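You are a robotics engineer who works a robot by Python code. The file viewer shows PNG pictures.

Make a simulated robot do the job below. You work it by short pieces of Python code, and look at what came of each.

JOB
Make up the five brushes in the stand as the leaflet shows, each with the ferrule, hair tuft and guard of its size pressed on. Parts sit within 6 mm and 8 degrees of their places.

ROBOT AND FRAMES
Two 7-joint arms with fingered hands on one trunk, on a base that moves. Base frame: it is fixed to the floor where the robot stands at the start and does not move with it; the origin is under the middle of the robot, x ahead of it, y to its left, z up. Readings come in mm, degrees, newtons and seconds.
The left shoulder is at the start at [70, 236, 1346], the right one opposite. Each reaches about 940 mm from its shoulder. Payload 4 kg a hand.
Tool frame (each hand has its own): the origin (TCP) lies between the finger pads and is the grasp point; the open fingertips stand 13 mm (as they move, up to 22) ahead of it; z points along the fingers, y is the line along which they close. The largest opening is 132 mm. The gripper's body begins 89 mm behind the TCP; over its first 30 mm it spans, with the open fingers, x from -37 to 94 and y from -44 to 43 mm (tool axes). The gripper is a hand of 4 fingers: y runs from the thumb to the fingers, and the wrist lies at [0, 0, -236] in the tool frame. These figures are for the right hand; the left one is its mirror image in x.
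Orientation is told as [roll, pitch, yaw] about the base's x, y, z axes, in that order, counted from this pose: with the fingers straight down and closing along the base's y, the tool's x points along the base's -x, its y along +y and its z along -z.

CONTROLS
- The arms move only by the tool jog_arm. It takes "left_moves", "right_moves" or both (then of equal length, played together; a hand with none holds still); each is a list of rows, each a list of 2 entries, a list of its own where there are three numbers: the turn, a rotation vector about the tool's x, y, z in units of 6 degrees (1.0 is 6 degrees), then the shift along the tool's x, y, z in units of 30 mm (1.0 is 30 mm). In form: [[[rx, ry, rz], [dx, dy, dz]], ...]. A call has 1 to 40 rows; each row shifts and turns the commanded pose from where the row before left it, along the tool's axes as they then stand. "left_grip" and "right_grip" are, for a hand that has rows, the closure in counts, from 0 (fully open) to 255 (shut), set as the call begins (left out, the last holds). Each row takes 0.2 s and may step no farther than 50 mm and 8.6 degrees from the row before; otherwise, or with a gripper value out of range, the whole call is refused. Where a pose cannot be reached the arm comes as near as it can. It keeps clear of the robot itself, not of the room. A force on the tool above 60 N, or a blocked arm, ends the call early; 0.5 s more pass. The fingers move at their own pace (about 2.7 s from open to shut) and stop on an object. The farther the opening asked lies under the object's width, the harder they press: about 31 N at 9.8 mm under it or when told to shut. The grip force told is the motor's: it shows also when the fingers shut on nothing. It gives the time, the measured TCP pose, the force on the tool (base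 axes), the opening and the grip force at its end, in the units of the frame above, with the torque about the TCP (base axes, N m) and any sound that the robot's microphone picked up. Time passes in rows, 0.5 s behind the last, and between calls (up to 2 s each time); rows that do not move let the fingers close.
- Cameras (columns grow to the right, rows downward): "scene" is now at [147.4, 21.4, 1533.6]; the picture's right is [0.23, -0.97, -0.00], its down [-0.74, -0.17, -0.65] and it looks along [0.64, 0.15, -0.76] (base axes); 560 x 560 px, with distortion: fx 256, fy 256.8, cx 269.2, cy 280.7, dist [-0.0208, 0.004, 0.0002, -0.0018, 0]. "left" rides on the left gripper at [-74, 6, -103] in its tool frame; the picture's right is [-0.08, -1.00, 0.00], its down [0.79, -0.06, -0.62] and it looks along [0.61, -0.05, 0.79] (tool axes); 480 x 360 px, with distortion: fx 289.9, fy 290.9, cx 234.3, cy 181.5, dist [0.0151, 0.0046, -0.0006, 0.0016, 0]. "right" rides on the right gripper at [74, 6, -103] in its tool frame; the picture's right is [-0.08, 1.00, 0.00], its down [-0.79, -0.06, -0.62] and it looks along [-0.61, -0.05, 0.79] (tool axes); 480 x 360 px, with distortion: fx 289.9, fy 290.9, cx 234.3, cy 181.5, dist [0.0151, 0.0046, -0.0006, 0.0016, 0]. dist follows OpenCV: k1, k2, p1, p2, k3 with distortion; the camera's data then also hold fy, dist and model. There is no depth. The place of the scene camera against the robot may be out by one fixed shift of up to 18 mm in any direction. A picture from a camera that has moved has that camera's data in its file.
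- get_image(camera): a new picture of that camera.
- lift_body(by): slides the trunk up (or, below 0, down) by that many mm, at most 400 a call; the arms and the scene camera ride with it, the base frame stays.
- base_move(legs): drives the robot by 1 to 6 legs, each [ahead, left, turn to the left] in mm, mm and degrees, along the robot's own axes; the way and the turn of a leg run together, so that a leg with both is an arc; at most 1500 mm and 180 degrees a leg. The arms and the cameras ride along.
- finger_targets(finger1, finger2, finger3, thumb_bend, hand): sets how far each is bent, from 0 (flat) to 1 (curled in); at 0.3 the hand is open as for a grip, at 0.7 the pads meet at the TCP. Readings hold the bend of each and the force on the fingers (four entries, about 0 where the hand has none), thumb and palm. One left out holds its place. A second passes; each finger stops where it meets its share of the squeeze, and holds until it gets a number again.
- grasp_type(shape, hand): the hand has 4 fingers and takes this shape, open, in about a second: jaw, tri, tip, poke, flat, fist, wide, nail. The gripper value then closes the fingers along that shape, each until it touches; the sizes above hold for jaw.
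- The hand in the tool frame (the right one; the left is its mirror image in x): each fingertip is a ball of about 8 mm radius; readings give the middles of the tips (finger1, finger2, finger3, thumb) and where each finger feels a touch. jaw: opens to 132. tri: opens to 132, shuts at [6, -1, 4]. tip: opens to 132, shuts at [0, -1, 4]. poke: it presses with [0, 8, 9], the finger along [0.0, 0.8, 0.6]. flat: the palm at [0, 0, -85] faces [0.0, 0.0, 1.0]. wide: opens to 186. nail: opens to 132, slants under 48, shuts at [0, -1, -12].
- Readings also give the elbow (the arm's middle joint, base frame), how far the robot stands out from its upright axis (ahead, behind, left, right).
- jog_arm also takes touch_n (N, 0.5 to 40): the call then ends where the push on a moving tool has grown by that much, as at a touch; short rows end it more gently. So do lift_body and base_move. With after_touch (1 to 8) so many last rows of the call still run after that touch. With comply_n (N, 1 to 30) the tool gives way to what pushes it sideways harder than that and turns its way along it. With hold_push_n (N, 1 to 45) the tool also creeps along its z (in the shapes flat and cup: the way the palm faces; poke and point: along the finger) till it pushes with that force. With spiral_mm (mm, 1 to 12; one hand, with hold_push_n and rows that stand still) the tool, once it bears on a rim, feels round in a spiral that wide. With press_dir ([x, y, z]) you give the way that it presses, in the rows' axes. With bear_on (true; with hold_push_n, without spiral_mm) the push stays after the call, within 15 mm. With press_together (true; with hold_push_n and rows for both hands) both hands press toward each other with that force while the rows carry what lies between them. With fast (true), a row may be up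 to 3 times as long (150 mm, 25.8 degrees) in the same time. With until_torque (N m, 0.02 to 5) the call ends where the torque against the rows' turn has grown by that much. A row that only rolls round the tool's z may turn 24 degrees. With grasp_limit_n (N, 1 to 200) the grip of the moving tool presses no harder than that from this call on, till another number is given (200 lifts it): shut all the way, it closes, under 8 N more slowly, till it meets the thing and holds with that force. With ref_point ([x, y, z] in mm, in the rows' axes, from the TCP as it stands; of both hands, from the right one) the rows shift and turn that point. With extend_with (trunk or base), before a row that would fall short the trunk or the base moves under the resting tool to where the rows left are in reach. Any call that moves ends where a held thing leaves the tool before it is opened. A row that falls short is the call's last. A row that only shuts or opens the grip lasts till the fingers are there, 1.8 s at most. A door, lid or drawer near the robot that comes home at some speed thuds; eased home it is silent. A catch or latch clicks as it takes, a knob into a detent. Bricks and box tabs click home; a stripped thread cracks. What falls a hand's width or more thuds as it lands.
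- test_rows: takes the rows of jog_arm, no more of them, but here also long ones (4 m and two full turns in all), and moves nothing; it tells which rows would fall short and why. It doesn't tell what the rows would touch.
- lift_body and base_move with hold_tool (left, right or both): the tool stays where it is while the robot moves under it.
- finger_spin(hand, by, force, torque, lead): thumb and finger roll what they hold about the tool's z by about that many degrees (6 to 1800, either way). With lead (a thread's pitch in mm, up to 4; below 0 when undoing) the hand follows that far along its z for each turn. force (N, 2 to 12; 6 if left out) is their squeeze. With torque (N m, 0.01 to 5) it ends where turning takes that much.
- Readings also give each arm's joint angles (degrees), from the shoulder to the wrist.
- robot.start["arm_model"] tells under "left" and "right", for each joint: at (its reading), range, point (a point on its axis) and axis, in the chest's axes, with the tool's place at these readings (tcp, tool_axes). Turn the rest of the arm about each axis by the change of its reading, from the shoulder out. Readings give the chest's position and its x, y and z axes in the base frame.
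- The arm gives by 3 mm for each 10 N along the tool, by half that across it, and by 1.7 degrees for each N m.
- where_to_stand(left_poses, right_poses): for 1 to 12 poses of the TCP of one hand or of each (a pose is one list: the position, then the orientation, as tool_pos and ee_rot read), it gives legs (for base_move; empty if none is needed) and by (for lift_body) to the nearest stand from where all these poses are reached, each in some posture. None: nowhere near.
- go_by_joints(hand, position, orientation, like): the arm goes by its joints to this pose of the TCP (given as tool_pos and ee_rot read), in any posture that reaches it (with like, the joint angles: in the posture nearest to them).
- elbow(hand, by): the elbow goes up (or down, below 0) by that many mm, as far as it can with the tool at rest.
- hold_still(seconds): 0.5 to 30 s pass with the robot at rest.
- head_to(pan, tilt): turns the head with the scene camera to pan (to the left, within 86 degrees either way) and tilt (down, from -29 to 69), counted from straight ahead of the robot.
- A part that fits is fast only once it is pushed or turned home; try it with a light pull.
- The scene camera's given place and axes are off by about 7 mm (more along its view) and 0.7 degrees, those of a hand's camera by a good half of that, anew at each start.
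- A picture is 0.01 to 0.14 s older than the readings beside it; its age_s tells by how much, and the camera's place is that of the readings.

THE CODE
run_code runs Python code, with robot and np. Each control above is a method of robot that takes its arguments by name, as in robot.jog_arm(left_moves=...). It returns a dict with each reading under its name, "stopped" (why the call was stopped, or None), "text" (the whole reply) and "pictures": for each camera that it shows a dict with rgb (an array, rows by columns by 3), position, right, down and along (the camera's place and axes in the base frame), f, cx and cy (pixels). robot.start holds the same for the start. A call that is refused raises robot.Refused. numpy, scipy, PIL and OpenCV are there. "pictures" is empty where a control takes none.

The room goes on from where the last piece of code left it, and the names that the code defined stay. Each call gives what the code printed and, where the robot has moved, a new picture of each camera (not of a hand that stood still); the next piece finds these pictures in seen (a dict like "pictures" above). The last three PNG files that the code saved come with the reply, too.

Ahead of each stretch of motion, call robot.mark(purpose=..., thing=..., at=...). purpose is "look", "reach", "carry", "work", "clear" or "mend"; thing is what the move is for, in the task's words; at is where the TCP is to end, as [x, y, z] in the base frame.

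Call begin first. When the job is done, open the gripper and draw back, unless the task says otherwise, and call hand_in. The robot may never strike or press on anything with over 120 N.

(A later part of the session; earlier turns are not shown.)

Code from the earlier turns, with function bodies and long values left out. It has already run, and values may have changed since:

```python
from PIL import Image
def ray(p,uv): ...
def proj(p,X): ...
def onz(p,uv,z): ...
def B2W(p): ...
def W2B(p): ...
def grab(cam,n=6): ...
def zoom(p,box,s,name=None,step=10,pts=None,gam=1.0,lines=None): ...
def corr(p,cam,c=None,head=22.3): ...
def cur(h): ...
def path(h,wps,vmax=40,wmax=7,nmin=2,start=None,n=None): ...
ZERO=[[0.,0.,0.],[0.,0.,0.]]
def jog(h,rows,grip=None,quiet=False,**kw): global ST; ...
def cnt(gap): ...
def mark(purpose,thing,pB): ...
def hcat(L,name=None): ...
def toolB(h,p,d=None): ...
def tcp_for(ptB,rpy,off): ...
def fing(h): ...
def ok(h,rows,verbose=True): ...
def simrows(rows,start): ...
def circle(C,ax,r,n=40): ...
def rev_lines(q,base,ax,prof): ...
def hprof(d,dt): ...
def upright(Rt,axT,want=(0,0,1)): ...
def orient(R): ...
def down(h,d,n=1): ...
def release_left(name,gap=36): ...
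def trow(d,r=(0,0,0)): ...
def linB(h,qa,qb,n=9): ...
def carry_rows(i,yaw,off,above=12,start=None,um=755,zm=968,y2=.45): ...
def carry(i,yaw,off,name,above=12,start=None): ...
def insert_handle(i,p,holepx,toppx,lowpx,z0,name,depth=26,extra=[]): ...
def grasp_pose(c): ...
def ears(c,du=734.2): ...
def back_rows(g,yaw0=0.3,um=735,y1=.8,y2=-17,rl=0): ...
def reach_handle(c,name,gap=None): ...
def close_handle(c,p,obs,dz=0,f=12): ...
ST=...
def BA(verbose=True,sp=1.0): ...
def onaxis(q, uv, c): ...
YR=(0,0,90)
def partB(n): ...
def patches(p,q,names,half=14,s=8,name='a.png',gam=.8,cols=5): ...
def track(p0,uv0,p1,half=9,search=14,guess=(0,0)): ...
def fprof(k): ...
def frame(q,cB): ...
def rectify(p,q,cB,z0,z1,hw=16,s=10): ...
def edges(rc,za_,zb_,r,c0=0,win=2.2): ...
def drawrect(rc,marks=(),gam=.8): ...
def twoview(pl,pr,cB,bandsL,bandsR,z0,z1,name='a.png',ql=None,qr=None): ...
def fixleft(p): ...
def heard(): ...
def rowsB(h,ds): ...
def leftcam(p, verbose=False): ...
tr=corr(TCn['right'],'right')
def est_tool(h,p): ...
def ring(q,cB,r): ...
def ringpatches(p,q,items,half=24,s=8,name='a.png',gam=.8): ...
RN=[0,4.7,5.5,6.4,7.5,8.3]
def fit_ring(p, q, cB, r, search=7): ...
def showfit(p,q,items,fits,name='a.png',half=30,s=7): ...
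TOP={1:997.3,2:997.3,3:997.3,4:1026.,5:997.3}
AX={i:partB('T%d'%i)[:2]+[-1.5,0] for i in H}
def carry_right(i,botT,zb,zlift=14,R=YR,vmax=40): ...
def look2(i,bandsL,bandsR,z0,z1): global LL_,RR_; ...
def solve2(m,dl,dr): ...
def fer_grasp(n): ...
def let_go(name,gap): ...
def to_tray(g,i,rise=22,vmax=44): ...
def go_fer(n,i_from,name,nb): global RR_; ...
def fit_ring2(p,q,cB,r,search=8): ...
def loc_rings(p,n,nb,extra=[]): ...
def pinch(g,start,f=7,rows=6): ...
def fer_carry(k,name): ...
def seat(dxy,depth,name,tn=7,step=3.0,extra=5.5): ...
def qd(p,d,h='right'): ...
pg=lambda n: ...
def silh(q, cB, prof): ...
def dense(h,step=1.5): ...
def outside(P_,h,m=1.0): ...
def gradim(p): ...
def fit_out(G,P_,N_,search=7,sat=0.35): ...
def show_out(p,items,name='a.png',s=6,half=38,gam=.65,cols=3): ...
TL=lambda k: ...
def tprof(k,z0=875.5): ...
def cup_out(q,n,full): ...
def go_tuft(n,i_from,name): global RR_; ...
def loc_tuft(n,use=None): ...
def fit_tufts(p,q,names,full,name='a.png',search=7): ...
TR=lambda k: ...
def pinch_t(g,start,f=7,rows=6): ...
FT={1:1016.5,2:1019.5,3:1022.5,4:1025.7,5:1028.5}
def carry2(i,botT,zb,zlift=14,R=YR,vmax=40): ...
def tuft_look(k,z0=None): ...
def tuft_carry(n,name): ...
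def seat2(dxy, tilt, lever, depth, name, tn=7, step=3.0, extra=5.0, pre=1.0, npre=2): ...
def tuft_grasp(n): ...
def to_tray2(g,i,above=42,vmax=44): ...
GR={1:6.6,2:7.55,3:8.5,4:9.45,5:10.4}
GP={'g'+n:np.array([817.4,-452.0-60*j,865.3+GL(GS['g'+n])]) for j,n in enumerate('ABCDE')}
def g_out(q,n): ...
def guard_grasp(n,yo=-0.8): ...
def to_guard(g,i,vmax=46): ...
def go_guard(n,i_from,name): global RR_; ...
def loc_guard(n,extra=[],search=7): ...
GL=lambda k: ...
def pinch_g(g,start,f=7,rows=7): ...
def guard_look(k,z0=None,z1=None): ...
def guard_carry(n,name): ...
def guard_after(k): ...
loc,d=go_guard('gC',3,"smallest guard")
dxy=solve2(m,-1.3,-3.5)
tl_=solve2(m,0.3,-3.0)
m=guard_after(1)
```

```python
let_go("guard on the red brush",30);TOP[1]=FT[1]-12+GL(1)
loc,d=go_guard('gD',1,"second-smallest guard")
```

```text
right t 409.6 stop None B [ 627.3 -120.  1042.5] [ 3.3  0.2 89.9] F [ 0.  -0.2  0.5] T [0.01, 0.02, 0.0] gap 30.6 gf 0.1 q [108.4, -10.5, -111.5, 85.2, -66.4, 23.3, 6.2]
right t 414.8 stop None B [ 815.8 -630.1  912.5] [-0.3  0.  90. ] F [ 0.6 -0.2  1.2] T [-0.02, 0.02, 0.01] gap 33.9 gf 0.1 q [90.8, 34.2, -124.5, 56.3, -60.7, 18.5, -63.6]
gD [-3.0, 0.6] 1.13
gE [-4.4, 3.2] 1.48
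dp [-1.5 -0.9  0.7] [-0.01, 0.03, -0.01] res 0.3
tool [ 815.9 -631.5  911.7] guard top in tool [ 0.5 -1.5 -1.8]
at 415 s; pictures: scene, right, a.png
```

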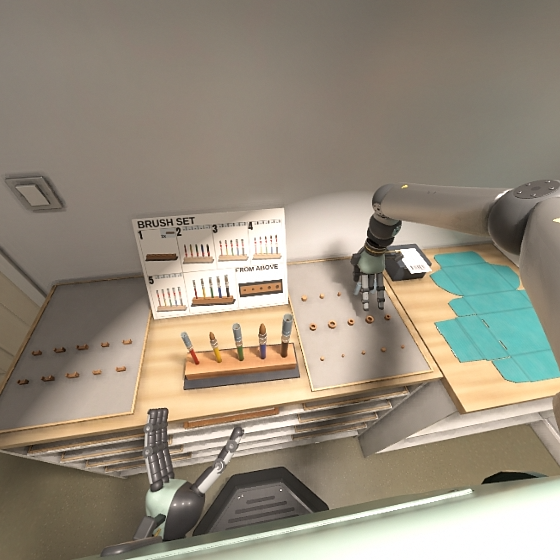

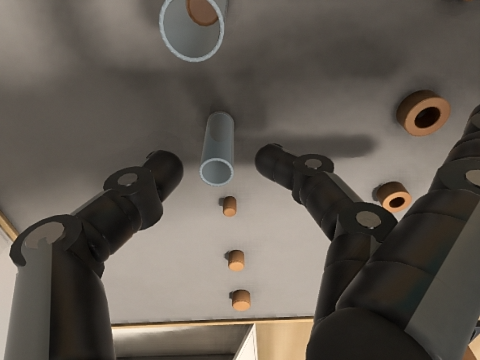

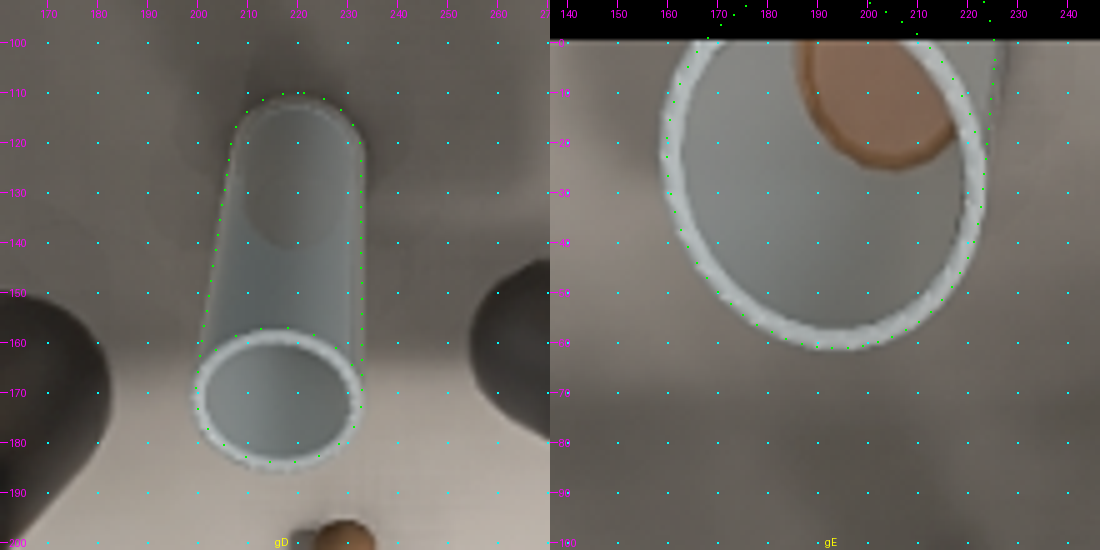

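```python
R_gD=RR_;d_gD=d.copy()
if pinch_g(tcp_for(GP['gD'],YR,(-0.3,-0.4,-3.3)),loc): m=guard_carry('gD',"guard to the yellow brush")
```

```text
right t 418.1 stop None B [ 817.2 -632.3  910.1] [ 0.1 -0.2 90.1] F [-0.1  0.3  1.1] T [0.05, 0.01, -0.01] gap 13.5 gf 6.7 q [90.4, 33.3, -124.9, 54.3, -60.9, 19.8, -64.3]
ff [0.0, 5.7, 0.1, 0.0, 5.5, 0.0] tips [[22.8, 85.3, 1.3], [-0.3, 12.2, 5.0], [-22.9, 83.3, 1.8], [0.1, -17.4, 3.8]] touch [None, [-1.1, 6.7, 4.9], None, [-0.7, -8.6, 3.5]] bend [0.19, 0.68, 0.21, 0.65]
dx -0.9
right t 423.1 stop None B [ 627.2 -177.9 1099.1] [ 0.2  0.2 89.9] F [ 0.  -0.2  0.1] T [0.0, 0.0, -0.01] gap 13.4 gf 3.3 q [114.8, 0.3, -107.5, 98.4, -69.4, 22.1, 8.0]
ff [0.0, 2.0, 0.0, 0.0, 2.1, 0.1] tips [[22.6, 89.9, -2.9], [0.2, 12.8, 5.0], [-23.2, 90.1, -2.8], [0.1, -17.4, 3.8]] touch [None, [-0.7, 6.9, 4.7], None, [-0.7, -8.8, 2.9]] bend [0.14, 0.67, 0.15, 0.65]
L neck c -0.03 r 5.65 | L belly c 0.06 r 5.03 | L gbot c -0.94 r 8.77 | L gup c -2.22 r 7.58 | [-0.26, -0.97, 0.0]
R belly c -1.67 r 5.47 | [0.99, -0.14, 0.0]
at 423 s; pictures: scene, right, b.png, a.png
```

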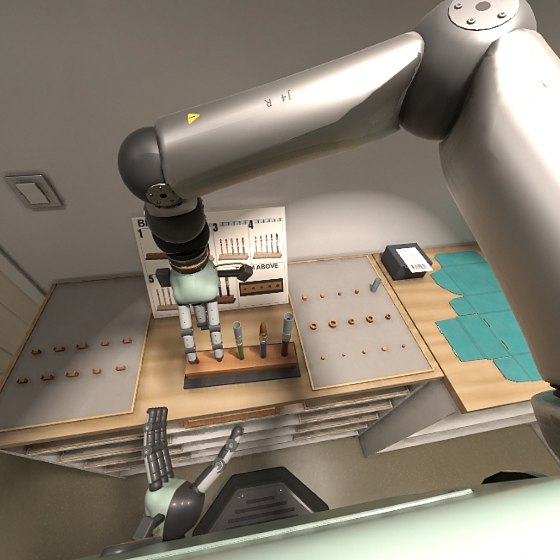

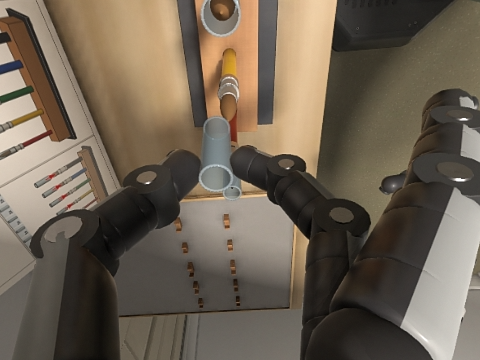

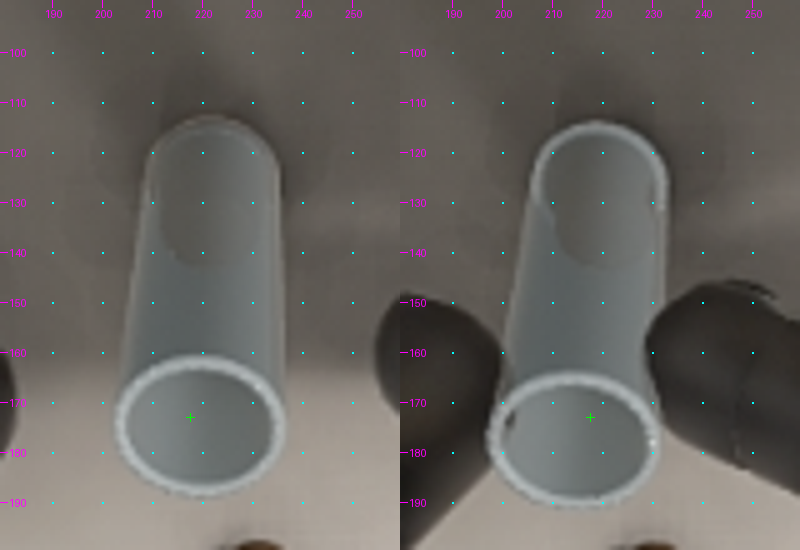

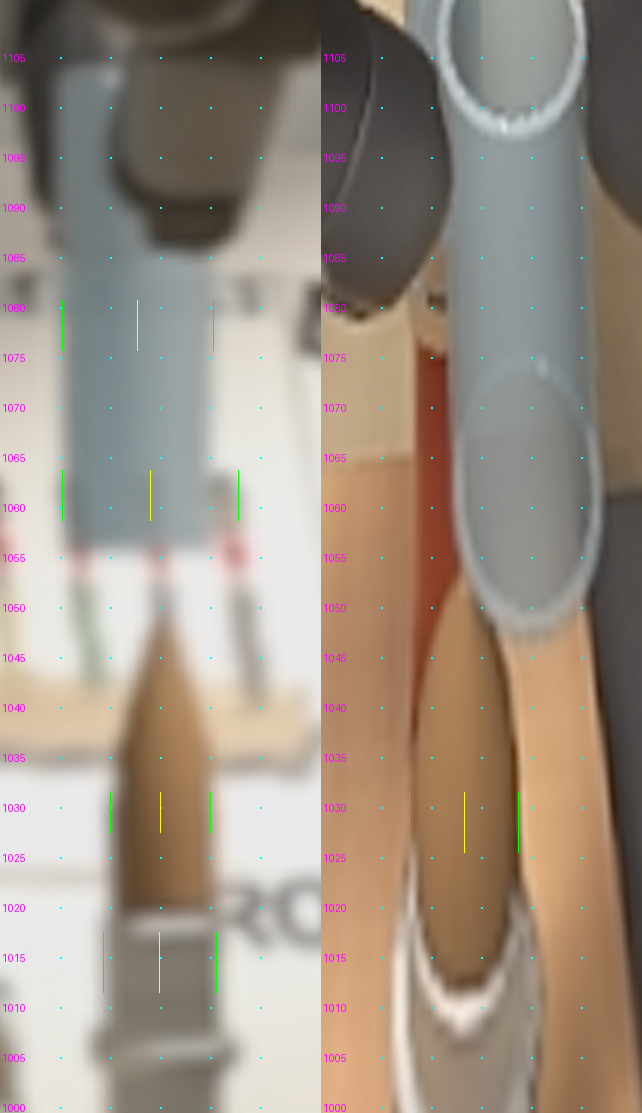

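```python
dxy=solve2(m,2.0,-6.4);tl_=solve2(m,-1.6,-1.9);print(dxy,tl_)
sn=seat2(dxy,(tl_[0],tl_[1]*.8),44.5,48.5,"guard on the yellow brush",step=4.8,extra=6,pre=5,npre=3);m=guard_after(2)
```

```text
[-6.5 -0.3] [-1.6  2.1]
right t 427.2 stop stopped in row 17 (right hand): the force on the tool changed by as much as was asked; the commanded pose now lies on the row's line, as far along as the tool got B [ 622.6 -176.9 1049.1] [ 1.8 -1.3 89.9] F [0.2 0.3 1.1] T [-0.01, 0.0, 0.04] gap 13.4 gf 6.5 q [109.0, 0.7, -110.0, 98.5, -66.3, 17.4, 7.8]
ff [0.0, 5.9, 0.0, 0.1, 5.9, 0.0] tips [[23.0, 77.8, 3.8], [0.5, 11.9, 5.0], [-23.1, 78.0, 2.7], [0.7, -15.7, 3.5]] touch [None, [-1.8, 6.5, 4.9], None, [-2.1, -8.9, 2.3]] bend [0.26, 0.68, 0.27, 0.65]
['heard: snap'] travel 50.0
L mid c -1.29 r 5.33 | L g c -0.95 r 7.16 | [-0.26, -0.97, 0.0]
R g c -0.92 r 7.64 | [0.99, -0.15, 0.0]
at 427 s; pictures: scene, right, a.png
```

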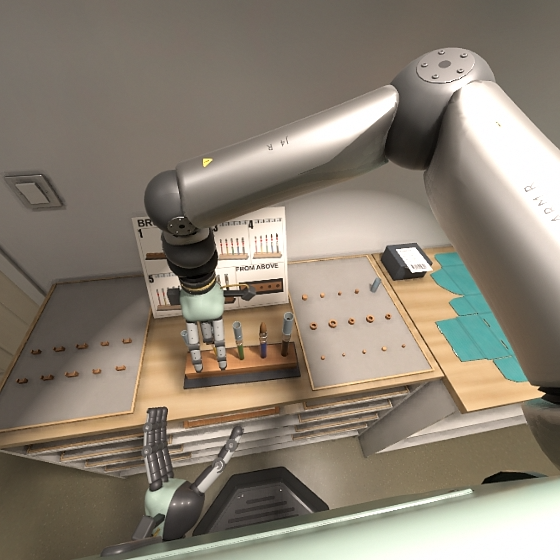

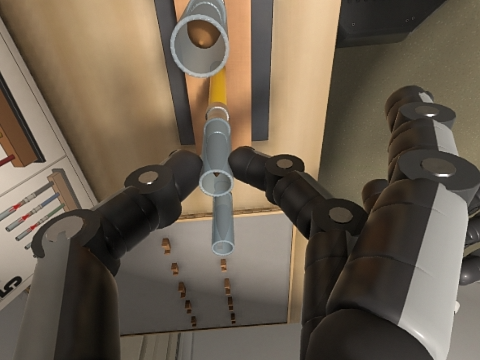

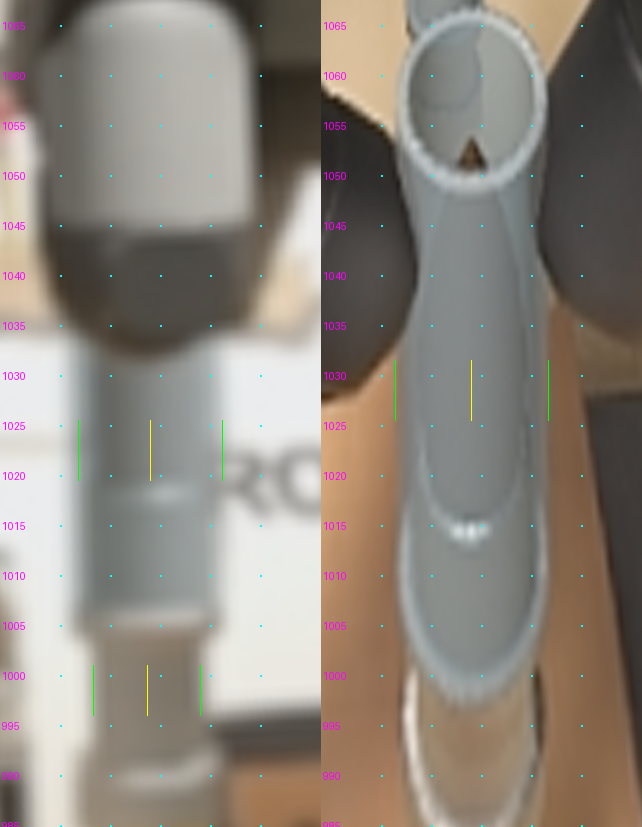

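```python
let_go("guard on the yellow brush",32);TOP[2]=FT[2]-12+GL(2)
loc,d=go_guard('gE',2,"last guard")
gp=lambda n,z=877.5:B2W(np.r_[GP[n][:2],z])
patches(R_gD,qd(R_gD,d_gD),[gp('gC'),gp('gB'),gp('gA')],name='b.png',half=16,s=8,cols=3)
patches(RR_,qd(RR_,d),[gp('gD'),gp('gC'),gp('gB')],name='c.png',half=16,s=8,cols=3)
```

```text
right t 428.2 stop None B [ 623.3 -178.3 1049.2] [ 1.8 -1.2 89.9] F [-0.2  0.6 -0.6] T [-0.02, -0.01, -0.01] gap 24.7 gf 0.1 q [109.0, 0.9, -110.0, 98.6, -66.3, 17.5, 7.7]
right t 433.2 stop None B [ 815.4 -691.7  916.6] [-0.2 -0.1 89.8] F [-0.1  0.  -0.1] T [0.01, -0.01, 0.02] gap 37.3 gf 0.0 q [90.9, 36.1, -126.5, 49.1, -61.4, 23.2, -71.5]
gE [-4.0, 0.2] 1.07
dp [-1.6  0.1 -0.1] [-0.02, 0.04, 0.03] res 0.2
tool [ 814.9 -690.6  915.5] guard top in tool [ 1.4 -2.5 -6.1]
0 229.1 211.0; 1 235.9 264.7; 2 240.8 303.9; 
0 227.8 206.2; 1 234.9 260.0; 2 240.1 299.4;
at 433 s; pictures: scene, right, a.png, b.png, c.png
```

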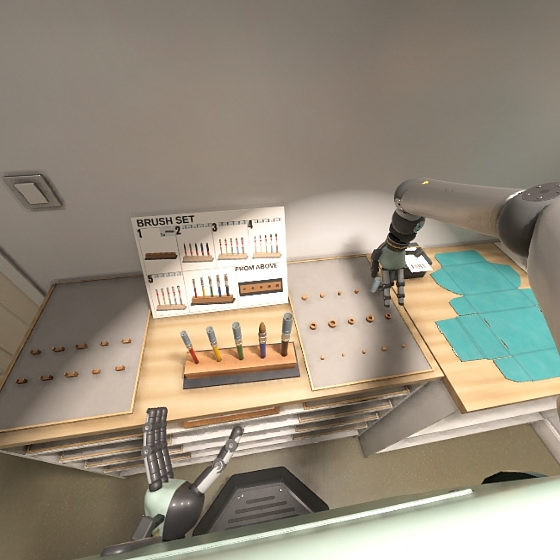

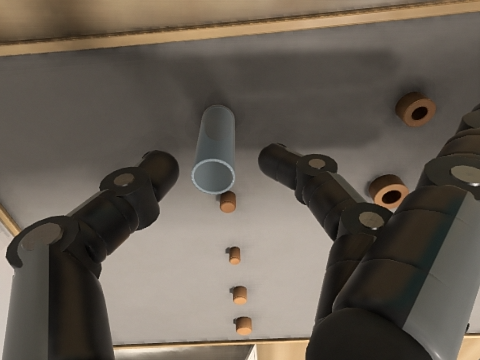

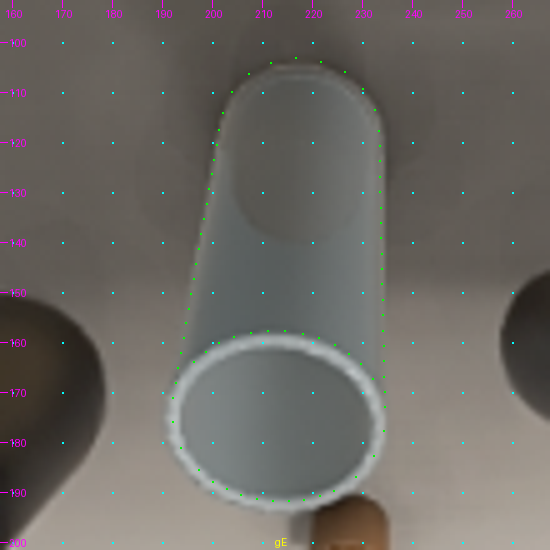

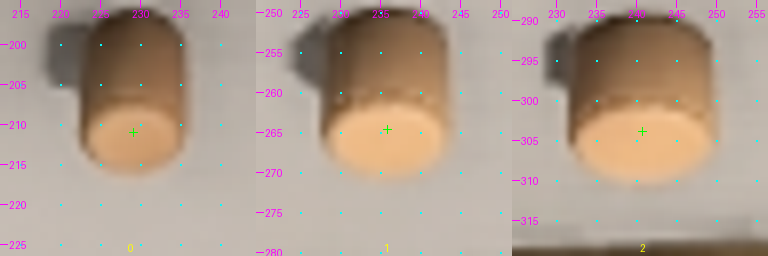

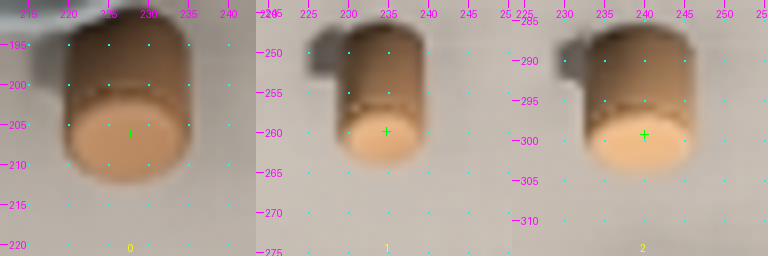

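```python
loc=(loc[0]+np.array([-0.25,-0.25,0.3]),loc[1])
if pinch_g(tcp_for(GP['gE'],YR,(0.0,-0.6,-3.3)),loc): m=guard_carry('gE',"last guard to the blue brush")
```

```text
right t 436.9 stop None B [ 816.7 -694.3  920.5] [-0.2 -0.1 89.8] F [ 0.1  0.1 -0.2] T [-0.02, 0.04, -0.02] gap 17.7 gf 5.3 q [91.1, 35.7, -126.9, 48.0, -61.7, 24.0, -72.0]
ff [0.0, 4.0, 0.1, 0.1, 3.8, 0.0] tips [[22.5, 80.8, 2.5], [0.1, 14.0, 5.4], [-23.5, 83.0, 0.8], [-0.4, -18.8, 2.5]] touch [None, [-2.3, 7.9, 5.5], None, [-1.4, -12.3, 2.6]] bend [0.23, 0.67, 0.22, 0.64]
dx -1.8499999999999999
right t 441.7 stop None B [ 618.4 -288.3 1123.3] [ 0.2  0.1 90.2] F [ 0.2 -0.6 -0.2] T [0.02, -0.01, -0.01] gap 17.0 gf 3.3 q [121.9, 17.8, -111.6, 114.9, -67.1, 22.9, 5.3]
ff [0.0, 2.6, 0.0, 0.1, 2.5, 0.1] tips [[23.2, 89.7, -1.7], [0.1, 14.0, 5.4], [-22.9, 90.2, -3.7], [-0.4, -18.8, 2.5]] touch [None, [-2.2, 7.6, 5.7], None, [-3.2, -11.2, 3.3]] bend [0.14, 0.66, 0.15, 0.64]
L neck c 0.09 r 7.40 | L belly c -0.03 r 6.66 | L gbot c -2.23 r 9.44 | L gup c -2.14 r 9.55 | [-0.55, -0.83, 0.0]
R belly c 1.83 r 6.85 | [0.99, -0.16, 0.0]
at 442 s; pictures: scene, right, b.png, a.png
```

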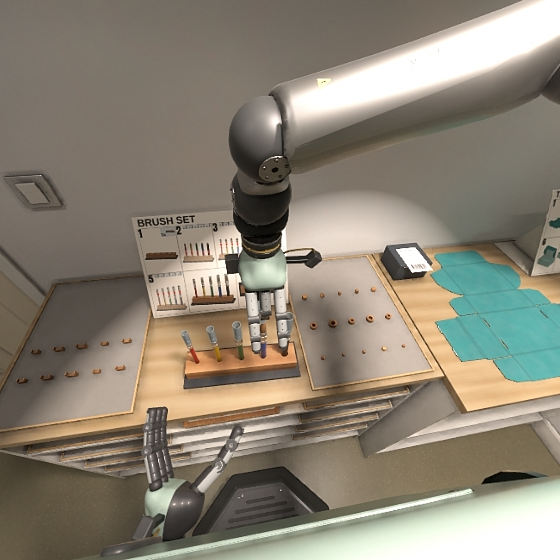

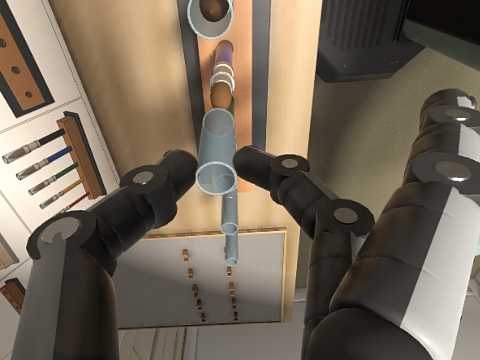

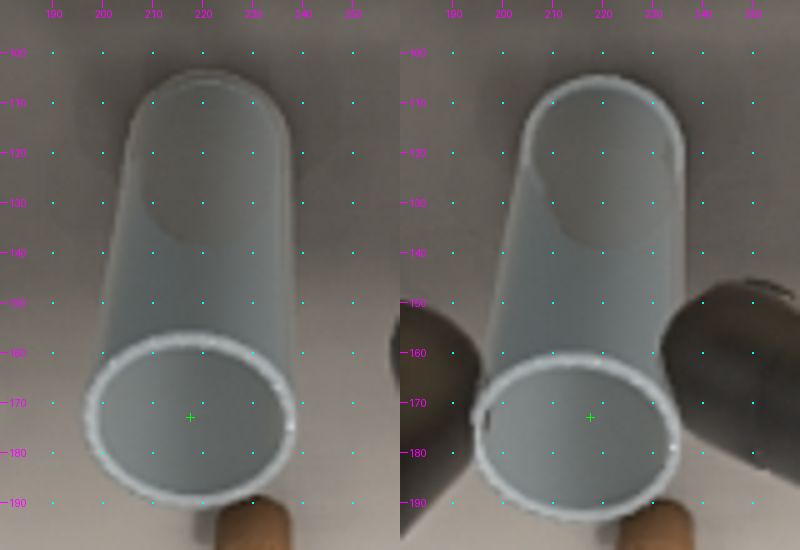

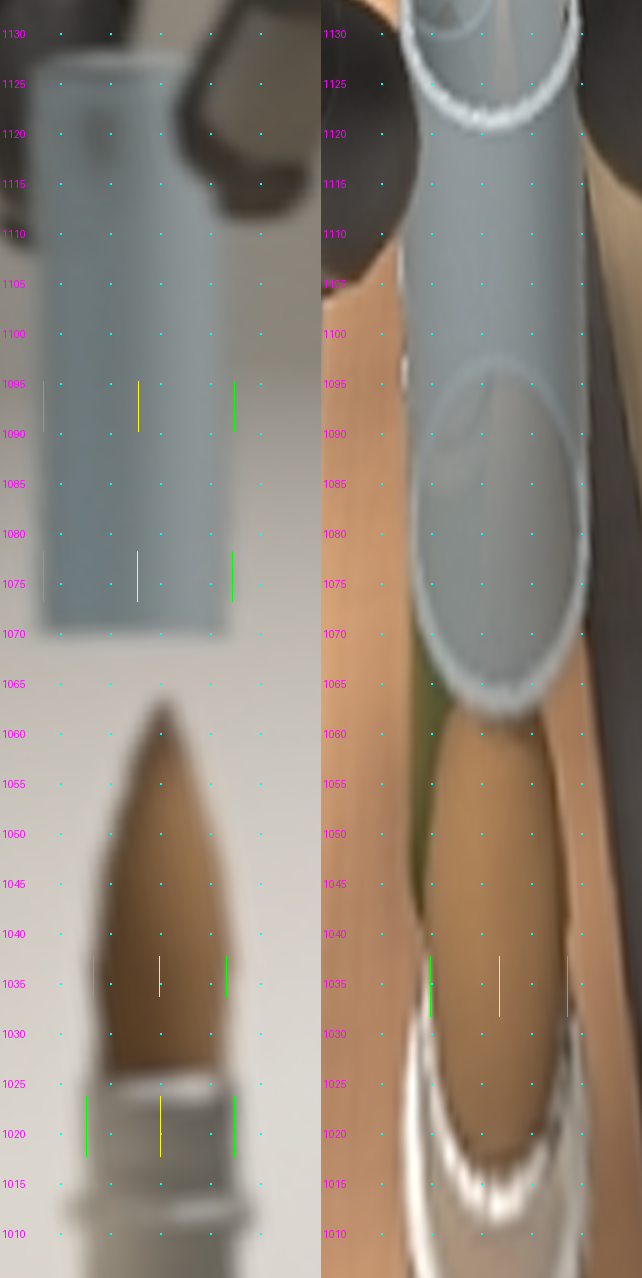

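```python
dxy=solve2(m,2.4,-0.2);tl_=solve2(m,-0.5,-1.0);print(dxy,tl_)
sn=seat2(dxy,(tl_[0],tl_[1]*.7),53,56.3,"last guard on the blue brush",step=4.8,extra=6,pre=5);m=guard_after(4)
```

```text
[-0.6 -2.5] [-0.8  1.1]
right t 445.8 stop None B [ 620.  -292.4 1061.2] [ 1.  -0.9 90.3] F [-0.1 -0.5  0.4] T [-0.01, -0.02, -0.01] gap 0.0 gf 2.8 q [114.7, 17.9, -115.1, 114.5, -63.9, 15.3, 4.2]
ff [0.0, 0.1, 0.0, 0.1, 0.1, 0.0] tips [[23.0, 99.2, -9.2], [-0.1, 4.7, 5.2], [-23.5, 97.9, -9.7], [-0.3, -8.9, 3.4]] touch None bend [0.05, 0.71, 0.06, 0.7]
[] travel 62.1
L mid c -0.08 r 6.12 | L g c 2.28 r 9.39 | [-0.55, -0.83, 0.0]
R g c 0.68 r 8.01 | [0.99, -0.11, 0.0]
at 446 s; pictures: scene, right, a.png
```

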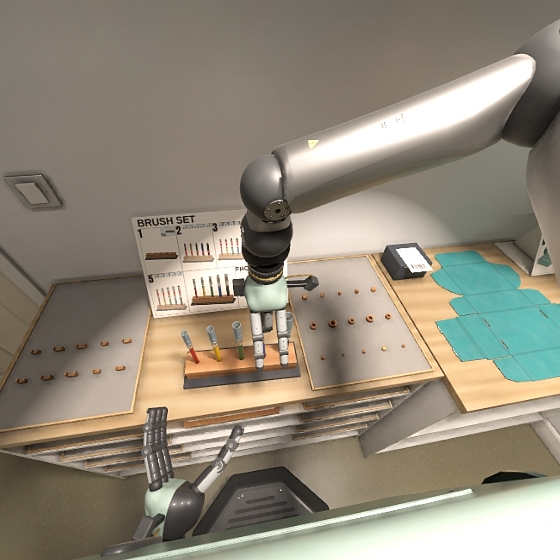

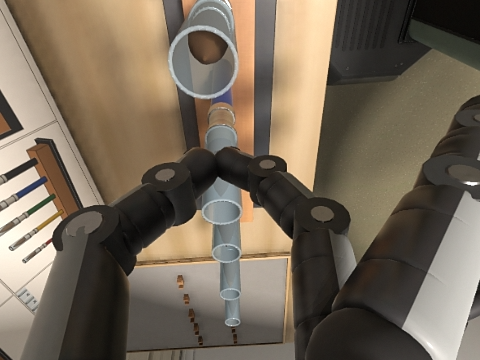

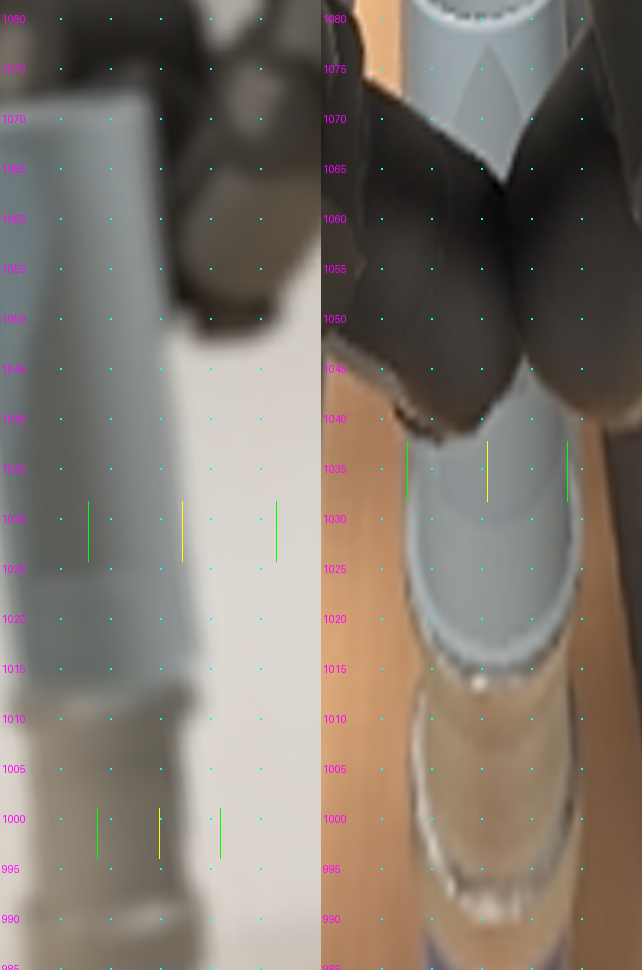

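```python
mark("mend","last guard on the blue brush",cur('right')[0])
jog('right',[trow((0,0,0))]*5,grip=cnt(38),grasp_limit_n=20);fing('right')
RR_=grab('right',6);LL_=grab('left',10)
ql=leftcam(LL_,True);qr=corr(RR_,'right')
ims=[drawrect(rectify(LL_,ql,np.r_[AX[4],1000],930,1090,hw=28,s=6)),drawrect(rectify(RR_,qr,np.r_[AX[4],1000],930,1090,hw=28,s=6))];hcat(ims,'a.png')
Image.fromarray(LL_['rgb']).resize((960,720),Image.BICUBIC).save('b.png')
```

```text
right t 447.6 stop None B [ 620.1 -292.2 1061.2] [ 0.9 -0.9 90.3] F [0.4 0.7 0.4] T [0.03, 0.01, 0.0] gap 37.6 gf 0.2 q [114.7, 17.9, -115.1, 114.5, -64.0, 15.3, 4.2]
ff [0.1, 0.0, 0.0, 0.1, 0.1, 0.0] tips [[23.6, 101.6, -12.0], [0.4, 26.8, 5.1], [-22.7, 102.4, -12.0], [0.3, -28.1, 3.7]] touch None bend [0.01, 0.59, 0.02, 0.59]
bg shift [0.27, -0.18] 2
at 448 s; pictures: scene, right, a.png, b.png
```

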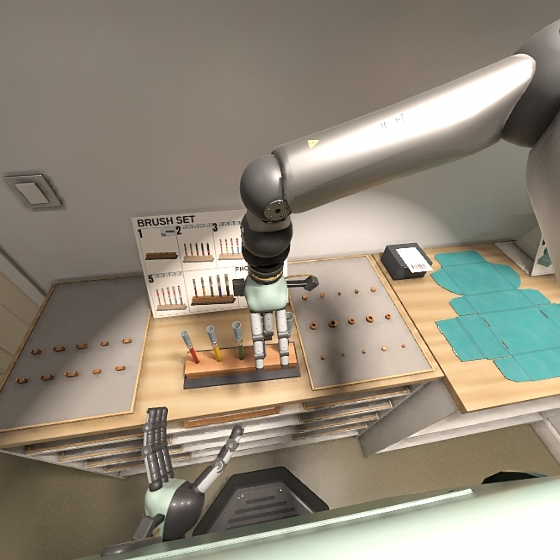

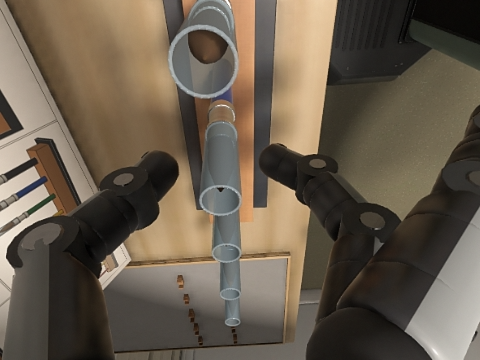

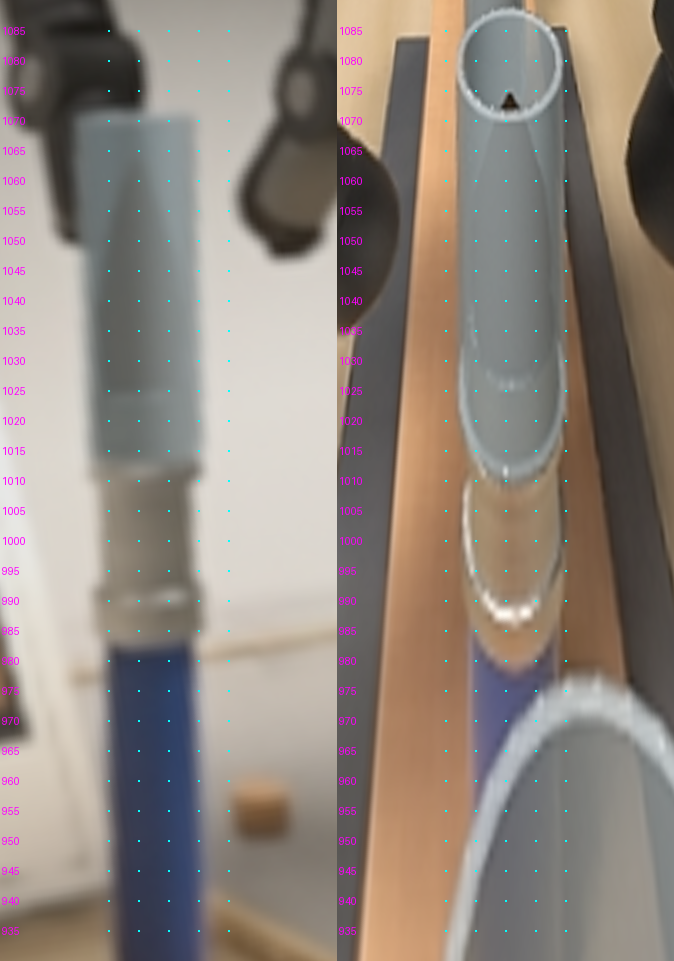

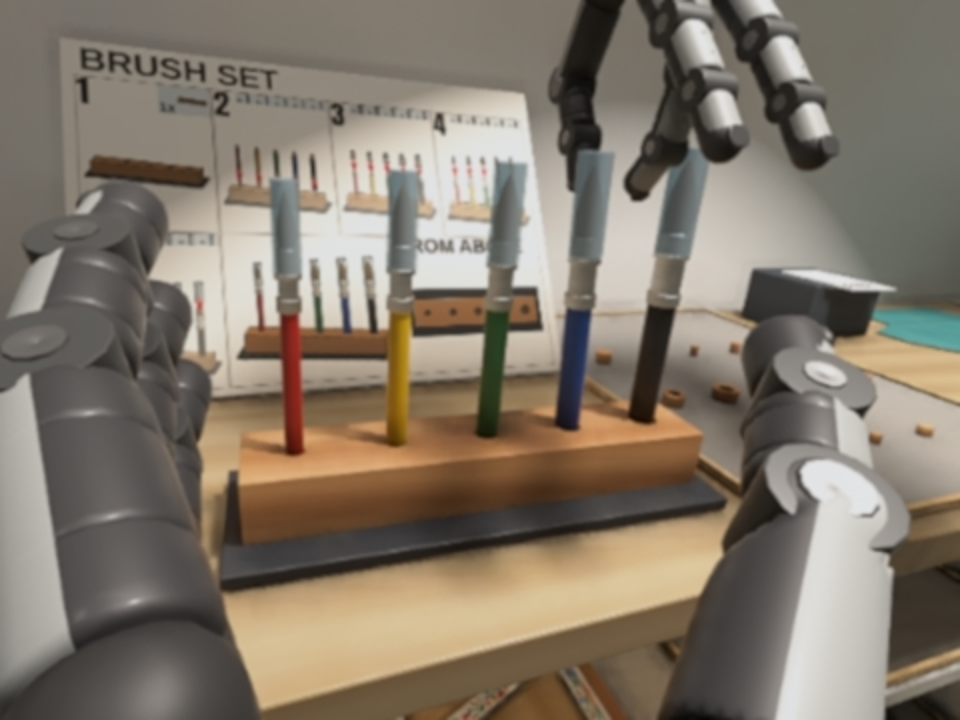

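```python
rcL=rectify(LL_,ql,np.r_[AX[4],1000],1000,1085,hw=28,s=8)
eL=[edges(rcL,z-2,z+2,9.45,-5,2.5) for z in (1020,1030,1040,1046)];print(np.round(eL,2))
ptc,Rtc=est_tool('right',RR_);print('tool',ptc,cur('right')[0],toolB('right',RR_)[0])
c0=np.array([622,-284.6,1070.7]);uv,sc_,rr=fit_ring2(RR_,qr,c0,9.45,8);print(uv,sc_,rr)
for zt in (-8,-9.5,-11):
    o,dd=ray(tr,uv);X=o+dd*(zt-o[2])/dd[2];print(zt,X.round(2))
# triangulate the top with the side view
X=W2B(onz(qr,uv,1070.7));print('right ray at top height',X)
print('guard top in tool (picture pose)',toolB('right',RR_)[1].T@(X-toolB('right',RR_)[0]))
tips=np.array(ST['right_fingertips']);pc,Rc=cur('right')
P_=[B2W(pc+Rc@tips[i]) for i in (1,3)]
zoom(LL_,(262,55,345,115),11,'b.png',pts=proj(ql,P_),lines=[ring(ql,X,9.45)]+[proj(ql,circle(p_,p_-ql['position'],8)) for p_ in P_],gam=.8)
zoom(RR_,(190,110,255,225),7,'a.png',pts=[uv],lines=[ring(qr,X,9.45)])
```

```text
[[-3.6  9.2]
 [-3.8  9.1]
 [-4.1  9. ]
 [-4.5  9.4]]
tool [ 620.8 -292.1 1061.1] [ 620.1 -292.2 1061.2] [ 621.6 -292.  1060.9]
[220.1 200.5] 0.52 9.45
-8 [-11.9  -0.8  -8. ]
-9.5 [-10.6  -0.7  -9.5]
-11 [ -9.2  -0.5 -11. ]
right ray at top height [ 622.4 -281.7 1070.7]
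guard top in tool (picture pose) [-10.5  -0.6  -9.6]
at 448 s; pictures: b.png, a.png
```

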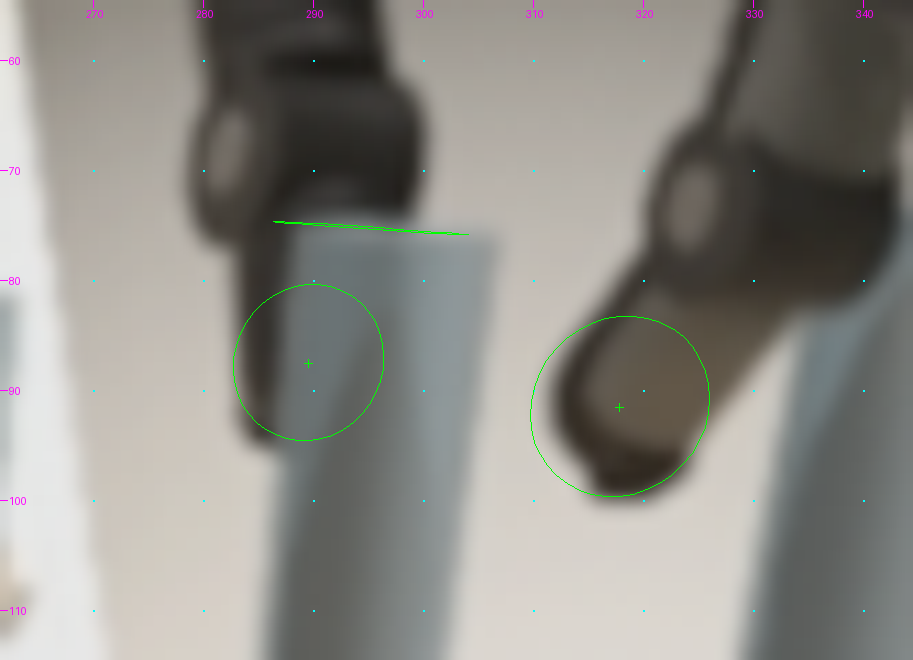

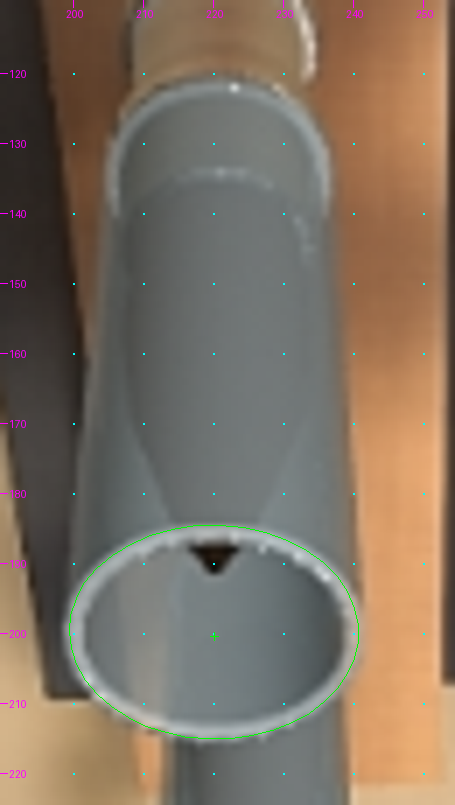

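```python
pc,Rc=cur('right');tgt=pc+Rc@np.array([-9.8,0.0,-2.0])
mark("mend","last guard on the blue brush",tgt)
jog('right',path('right',[(tgt,Rc)],n=3))
A=grab('right',4);qa=corr(A,'right');o=toolB('right',A)
uv,sc_,rr=fit_ring2(A,qa,o[0]+o[1]@np.array([-0.4,-0.6,-7.6]),9.45,8);print(uv,sc_,rr)
for zt in (-6.6,-7.6,-8.6):
    o_,dd=ray(tr,uv);print(zt,(o_+dd*(zt-o_[2])/dd[2]).round(2))
zoom(A,(170,110,270,210),6,'a.png',pts=[uv]);
```

```text
right t 448.8 stop None B [ 620.7 -282.5 1062.9] [ 0.9 -0.8 90.3] F [-0.2 -1.   0.1] T [0.02, 0.02, 0.01] gap 37.6 gf 0.0 q [115.1, 16.1, -115.4, 113.6, -63.2, 15.9, 5.1]
[219.  181.7] 0.6 9.65
-6.6 [-1.9 -0.3 -6.6]
-7.6 [-1.1 -0.2 -7.6]
-8.6 [-0.4 -0.1 -8.6]
at 449 s; pictures: scene, right, a.png
```

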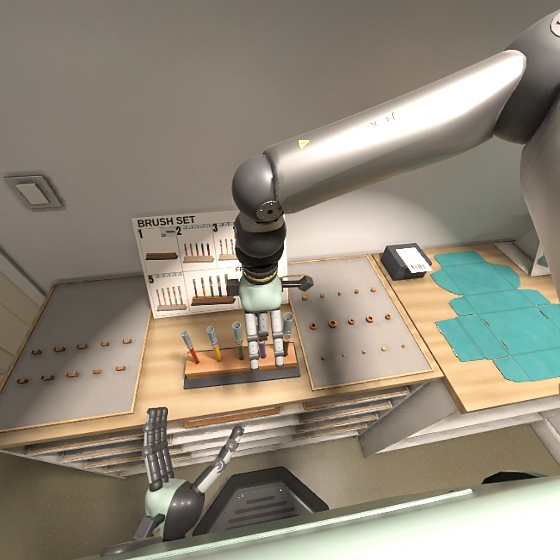

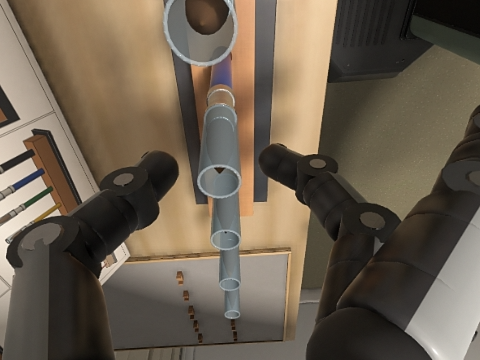

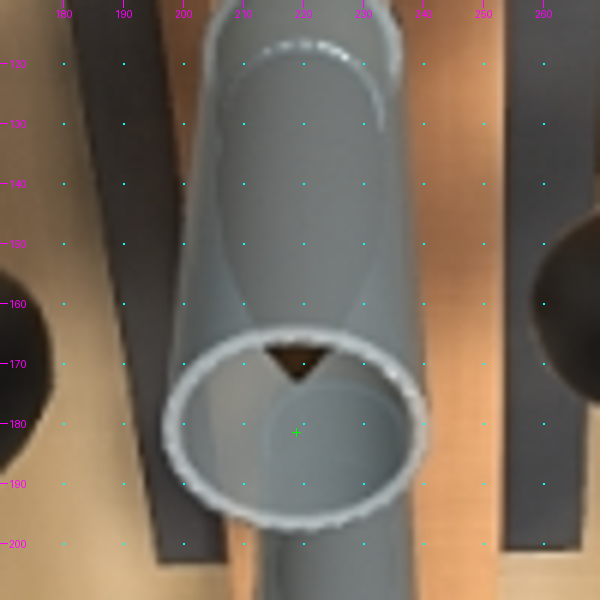

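```python
jog('right',[ZERO]*7,grip=255,grasp_limit_n=7);fing('right')
m=look2(4,{'mid':(996,1001,RN[4]),'g':(1026,1032,GR[4],-4)},{},960,1085)
```

```text
right t 451.4 stop None B [ 620.5 -282.6 1062.6] [ 0.9 -0.9 90.3] F [-0.1 -0.2  0. ] T [0.02, 0.01, 0.02] gap 16.4 gf 7.0 q [115.1, 16.1, -115.4, 113.6, -63.1, 15.9, 5.1]
ff [0.1, 5.8, 0.1, 0.1, 5.6, 0.0] tips [[23.0, 80.8, 2.9], [0.2, 14.7, 5.5], [-22.8, 80.7, 2.8], [-0.6, -17.5, 2.8]] touch [None, [-1.4, 9.0, 4.4], None, [2.1, -9.8, 3.3]] bend [0.24, 0.66, 0.23, 0.65]
L mid c -2.40 r 7.56 | L g c -4.69 r 9.21 | [-0.55, -0.83, 0.0]
[0.99, -0.12, 0.0]
at 451 s; pictures: scene, right, a.png
```

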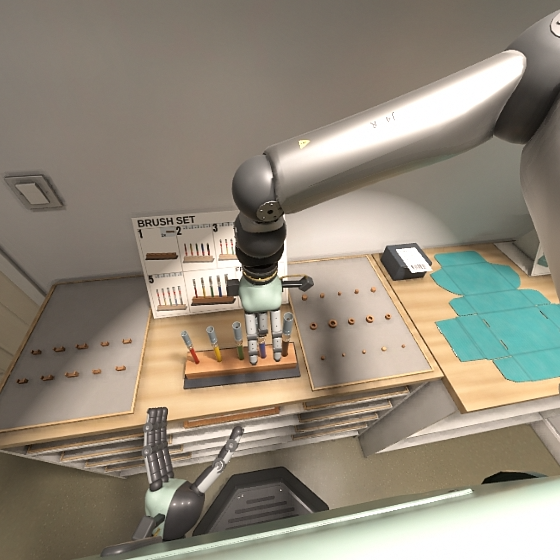

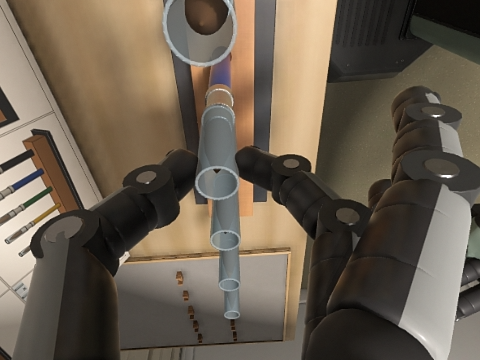

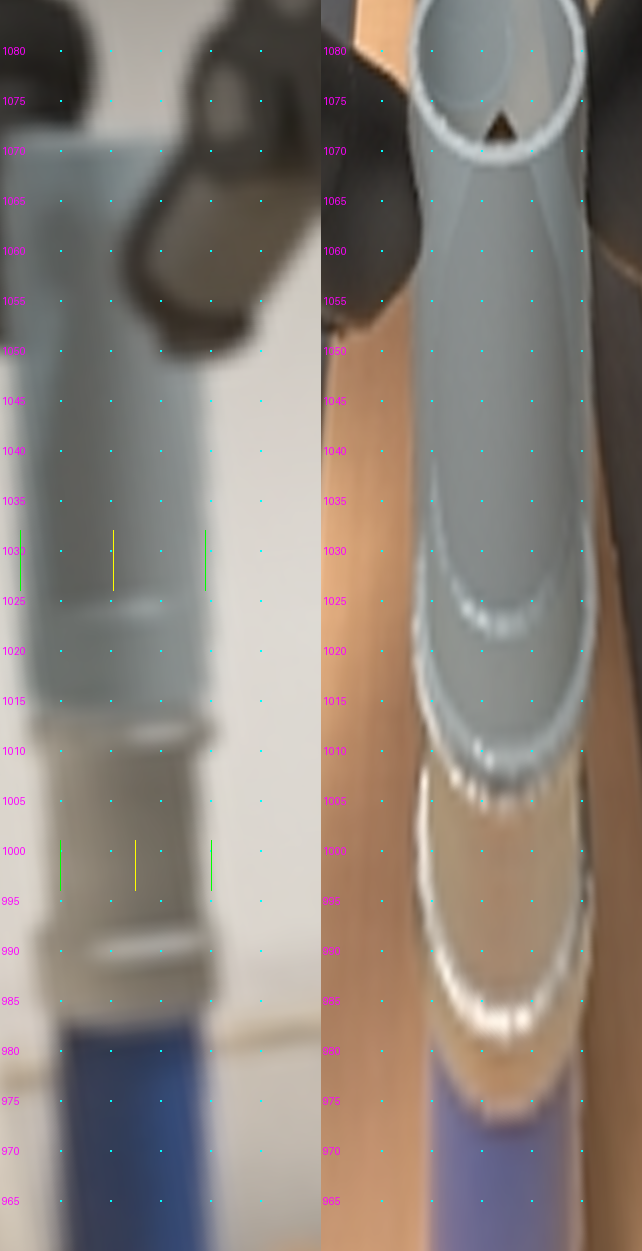

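```python
dxy=solve2(m,5.5,-0.3);print(dxy)
sn=seat2(dxy,(0.2,1.8),0,1.6,"last guard on the blue brush",step=1.0,extra=4.6,pre=0.1,npre=3);m=guard_after(4)
```

```text
[-1.  -5.9]
right t 453.9 stop stopped in row 8 (right hand): the force on the tool changed by as much as was asked; the commanded pose now lies on the row's line, as far along as the tool got B [ 620.3 -290.1 1060.4] [ 0.8 -2.4 90.4] F [-0.8  1.2  3.3] T [0.03, 0.01, -0.03] gap 16.3 gf 7.0 q [114.6, 18.6, -115.6, 115.0, -62.2, 14.6, 4.2]
ff [0.0, 6.2, 0.0, 0.1, 6.3, 0.0] tips [[23.1, 77.5, 4.2], [0.2, 14.7, 5.5], [-23.4, 82.3, 3.7], [-0.6, -17.5, 2.8]] touch [None, [-1.0, 9.0, 5.9], None, [0.7, -9.4, 3.1]] bend [0.26, 0.66, 0.22, 0.65]
['heard: snap'] travel 2.2
L mid c -0.03 r 7.55 | L g c 0.74 r 9.06 | [-0.55, -0.83, 0.0]
R g c 1.04 r 9.91 | [0.99, -0.13, 0.0]
at 454 s; pictures: scene, right, a.png
```

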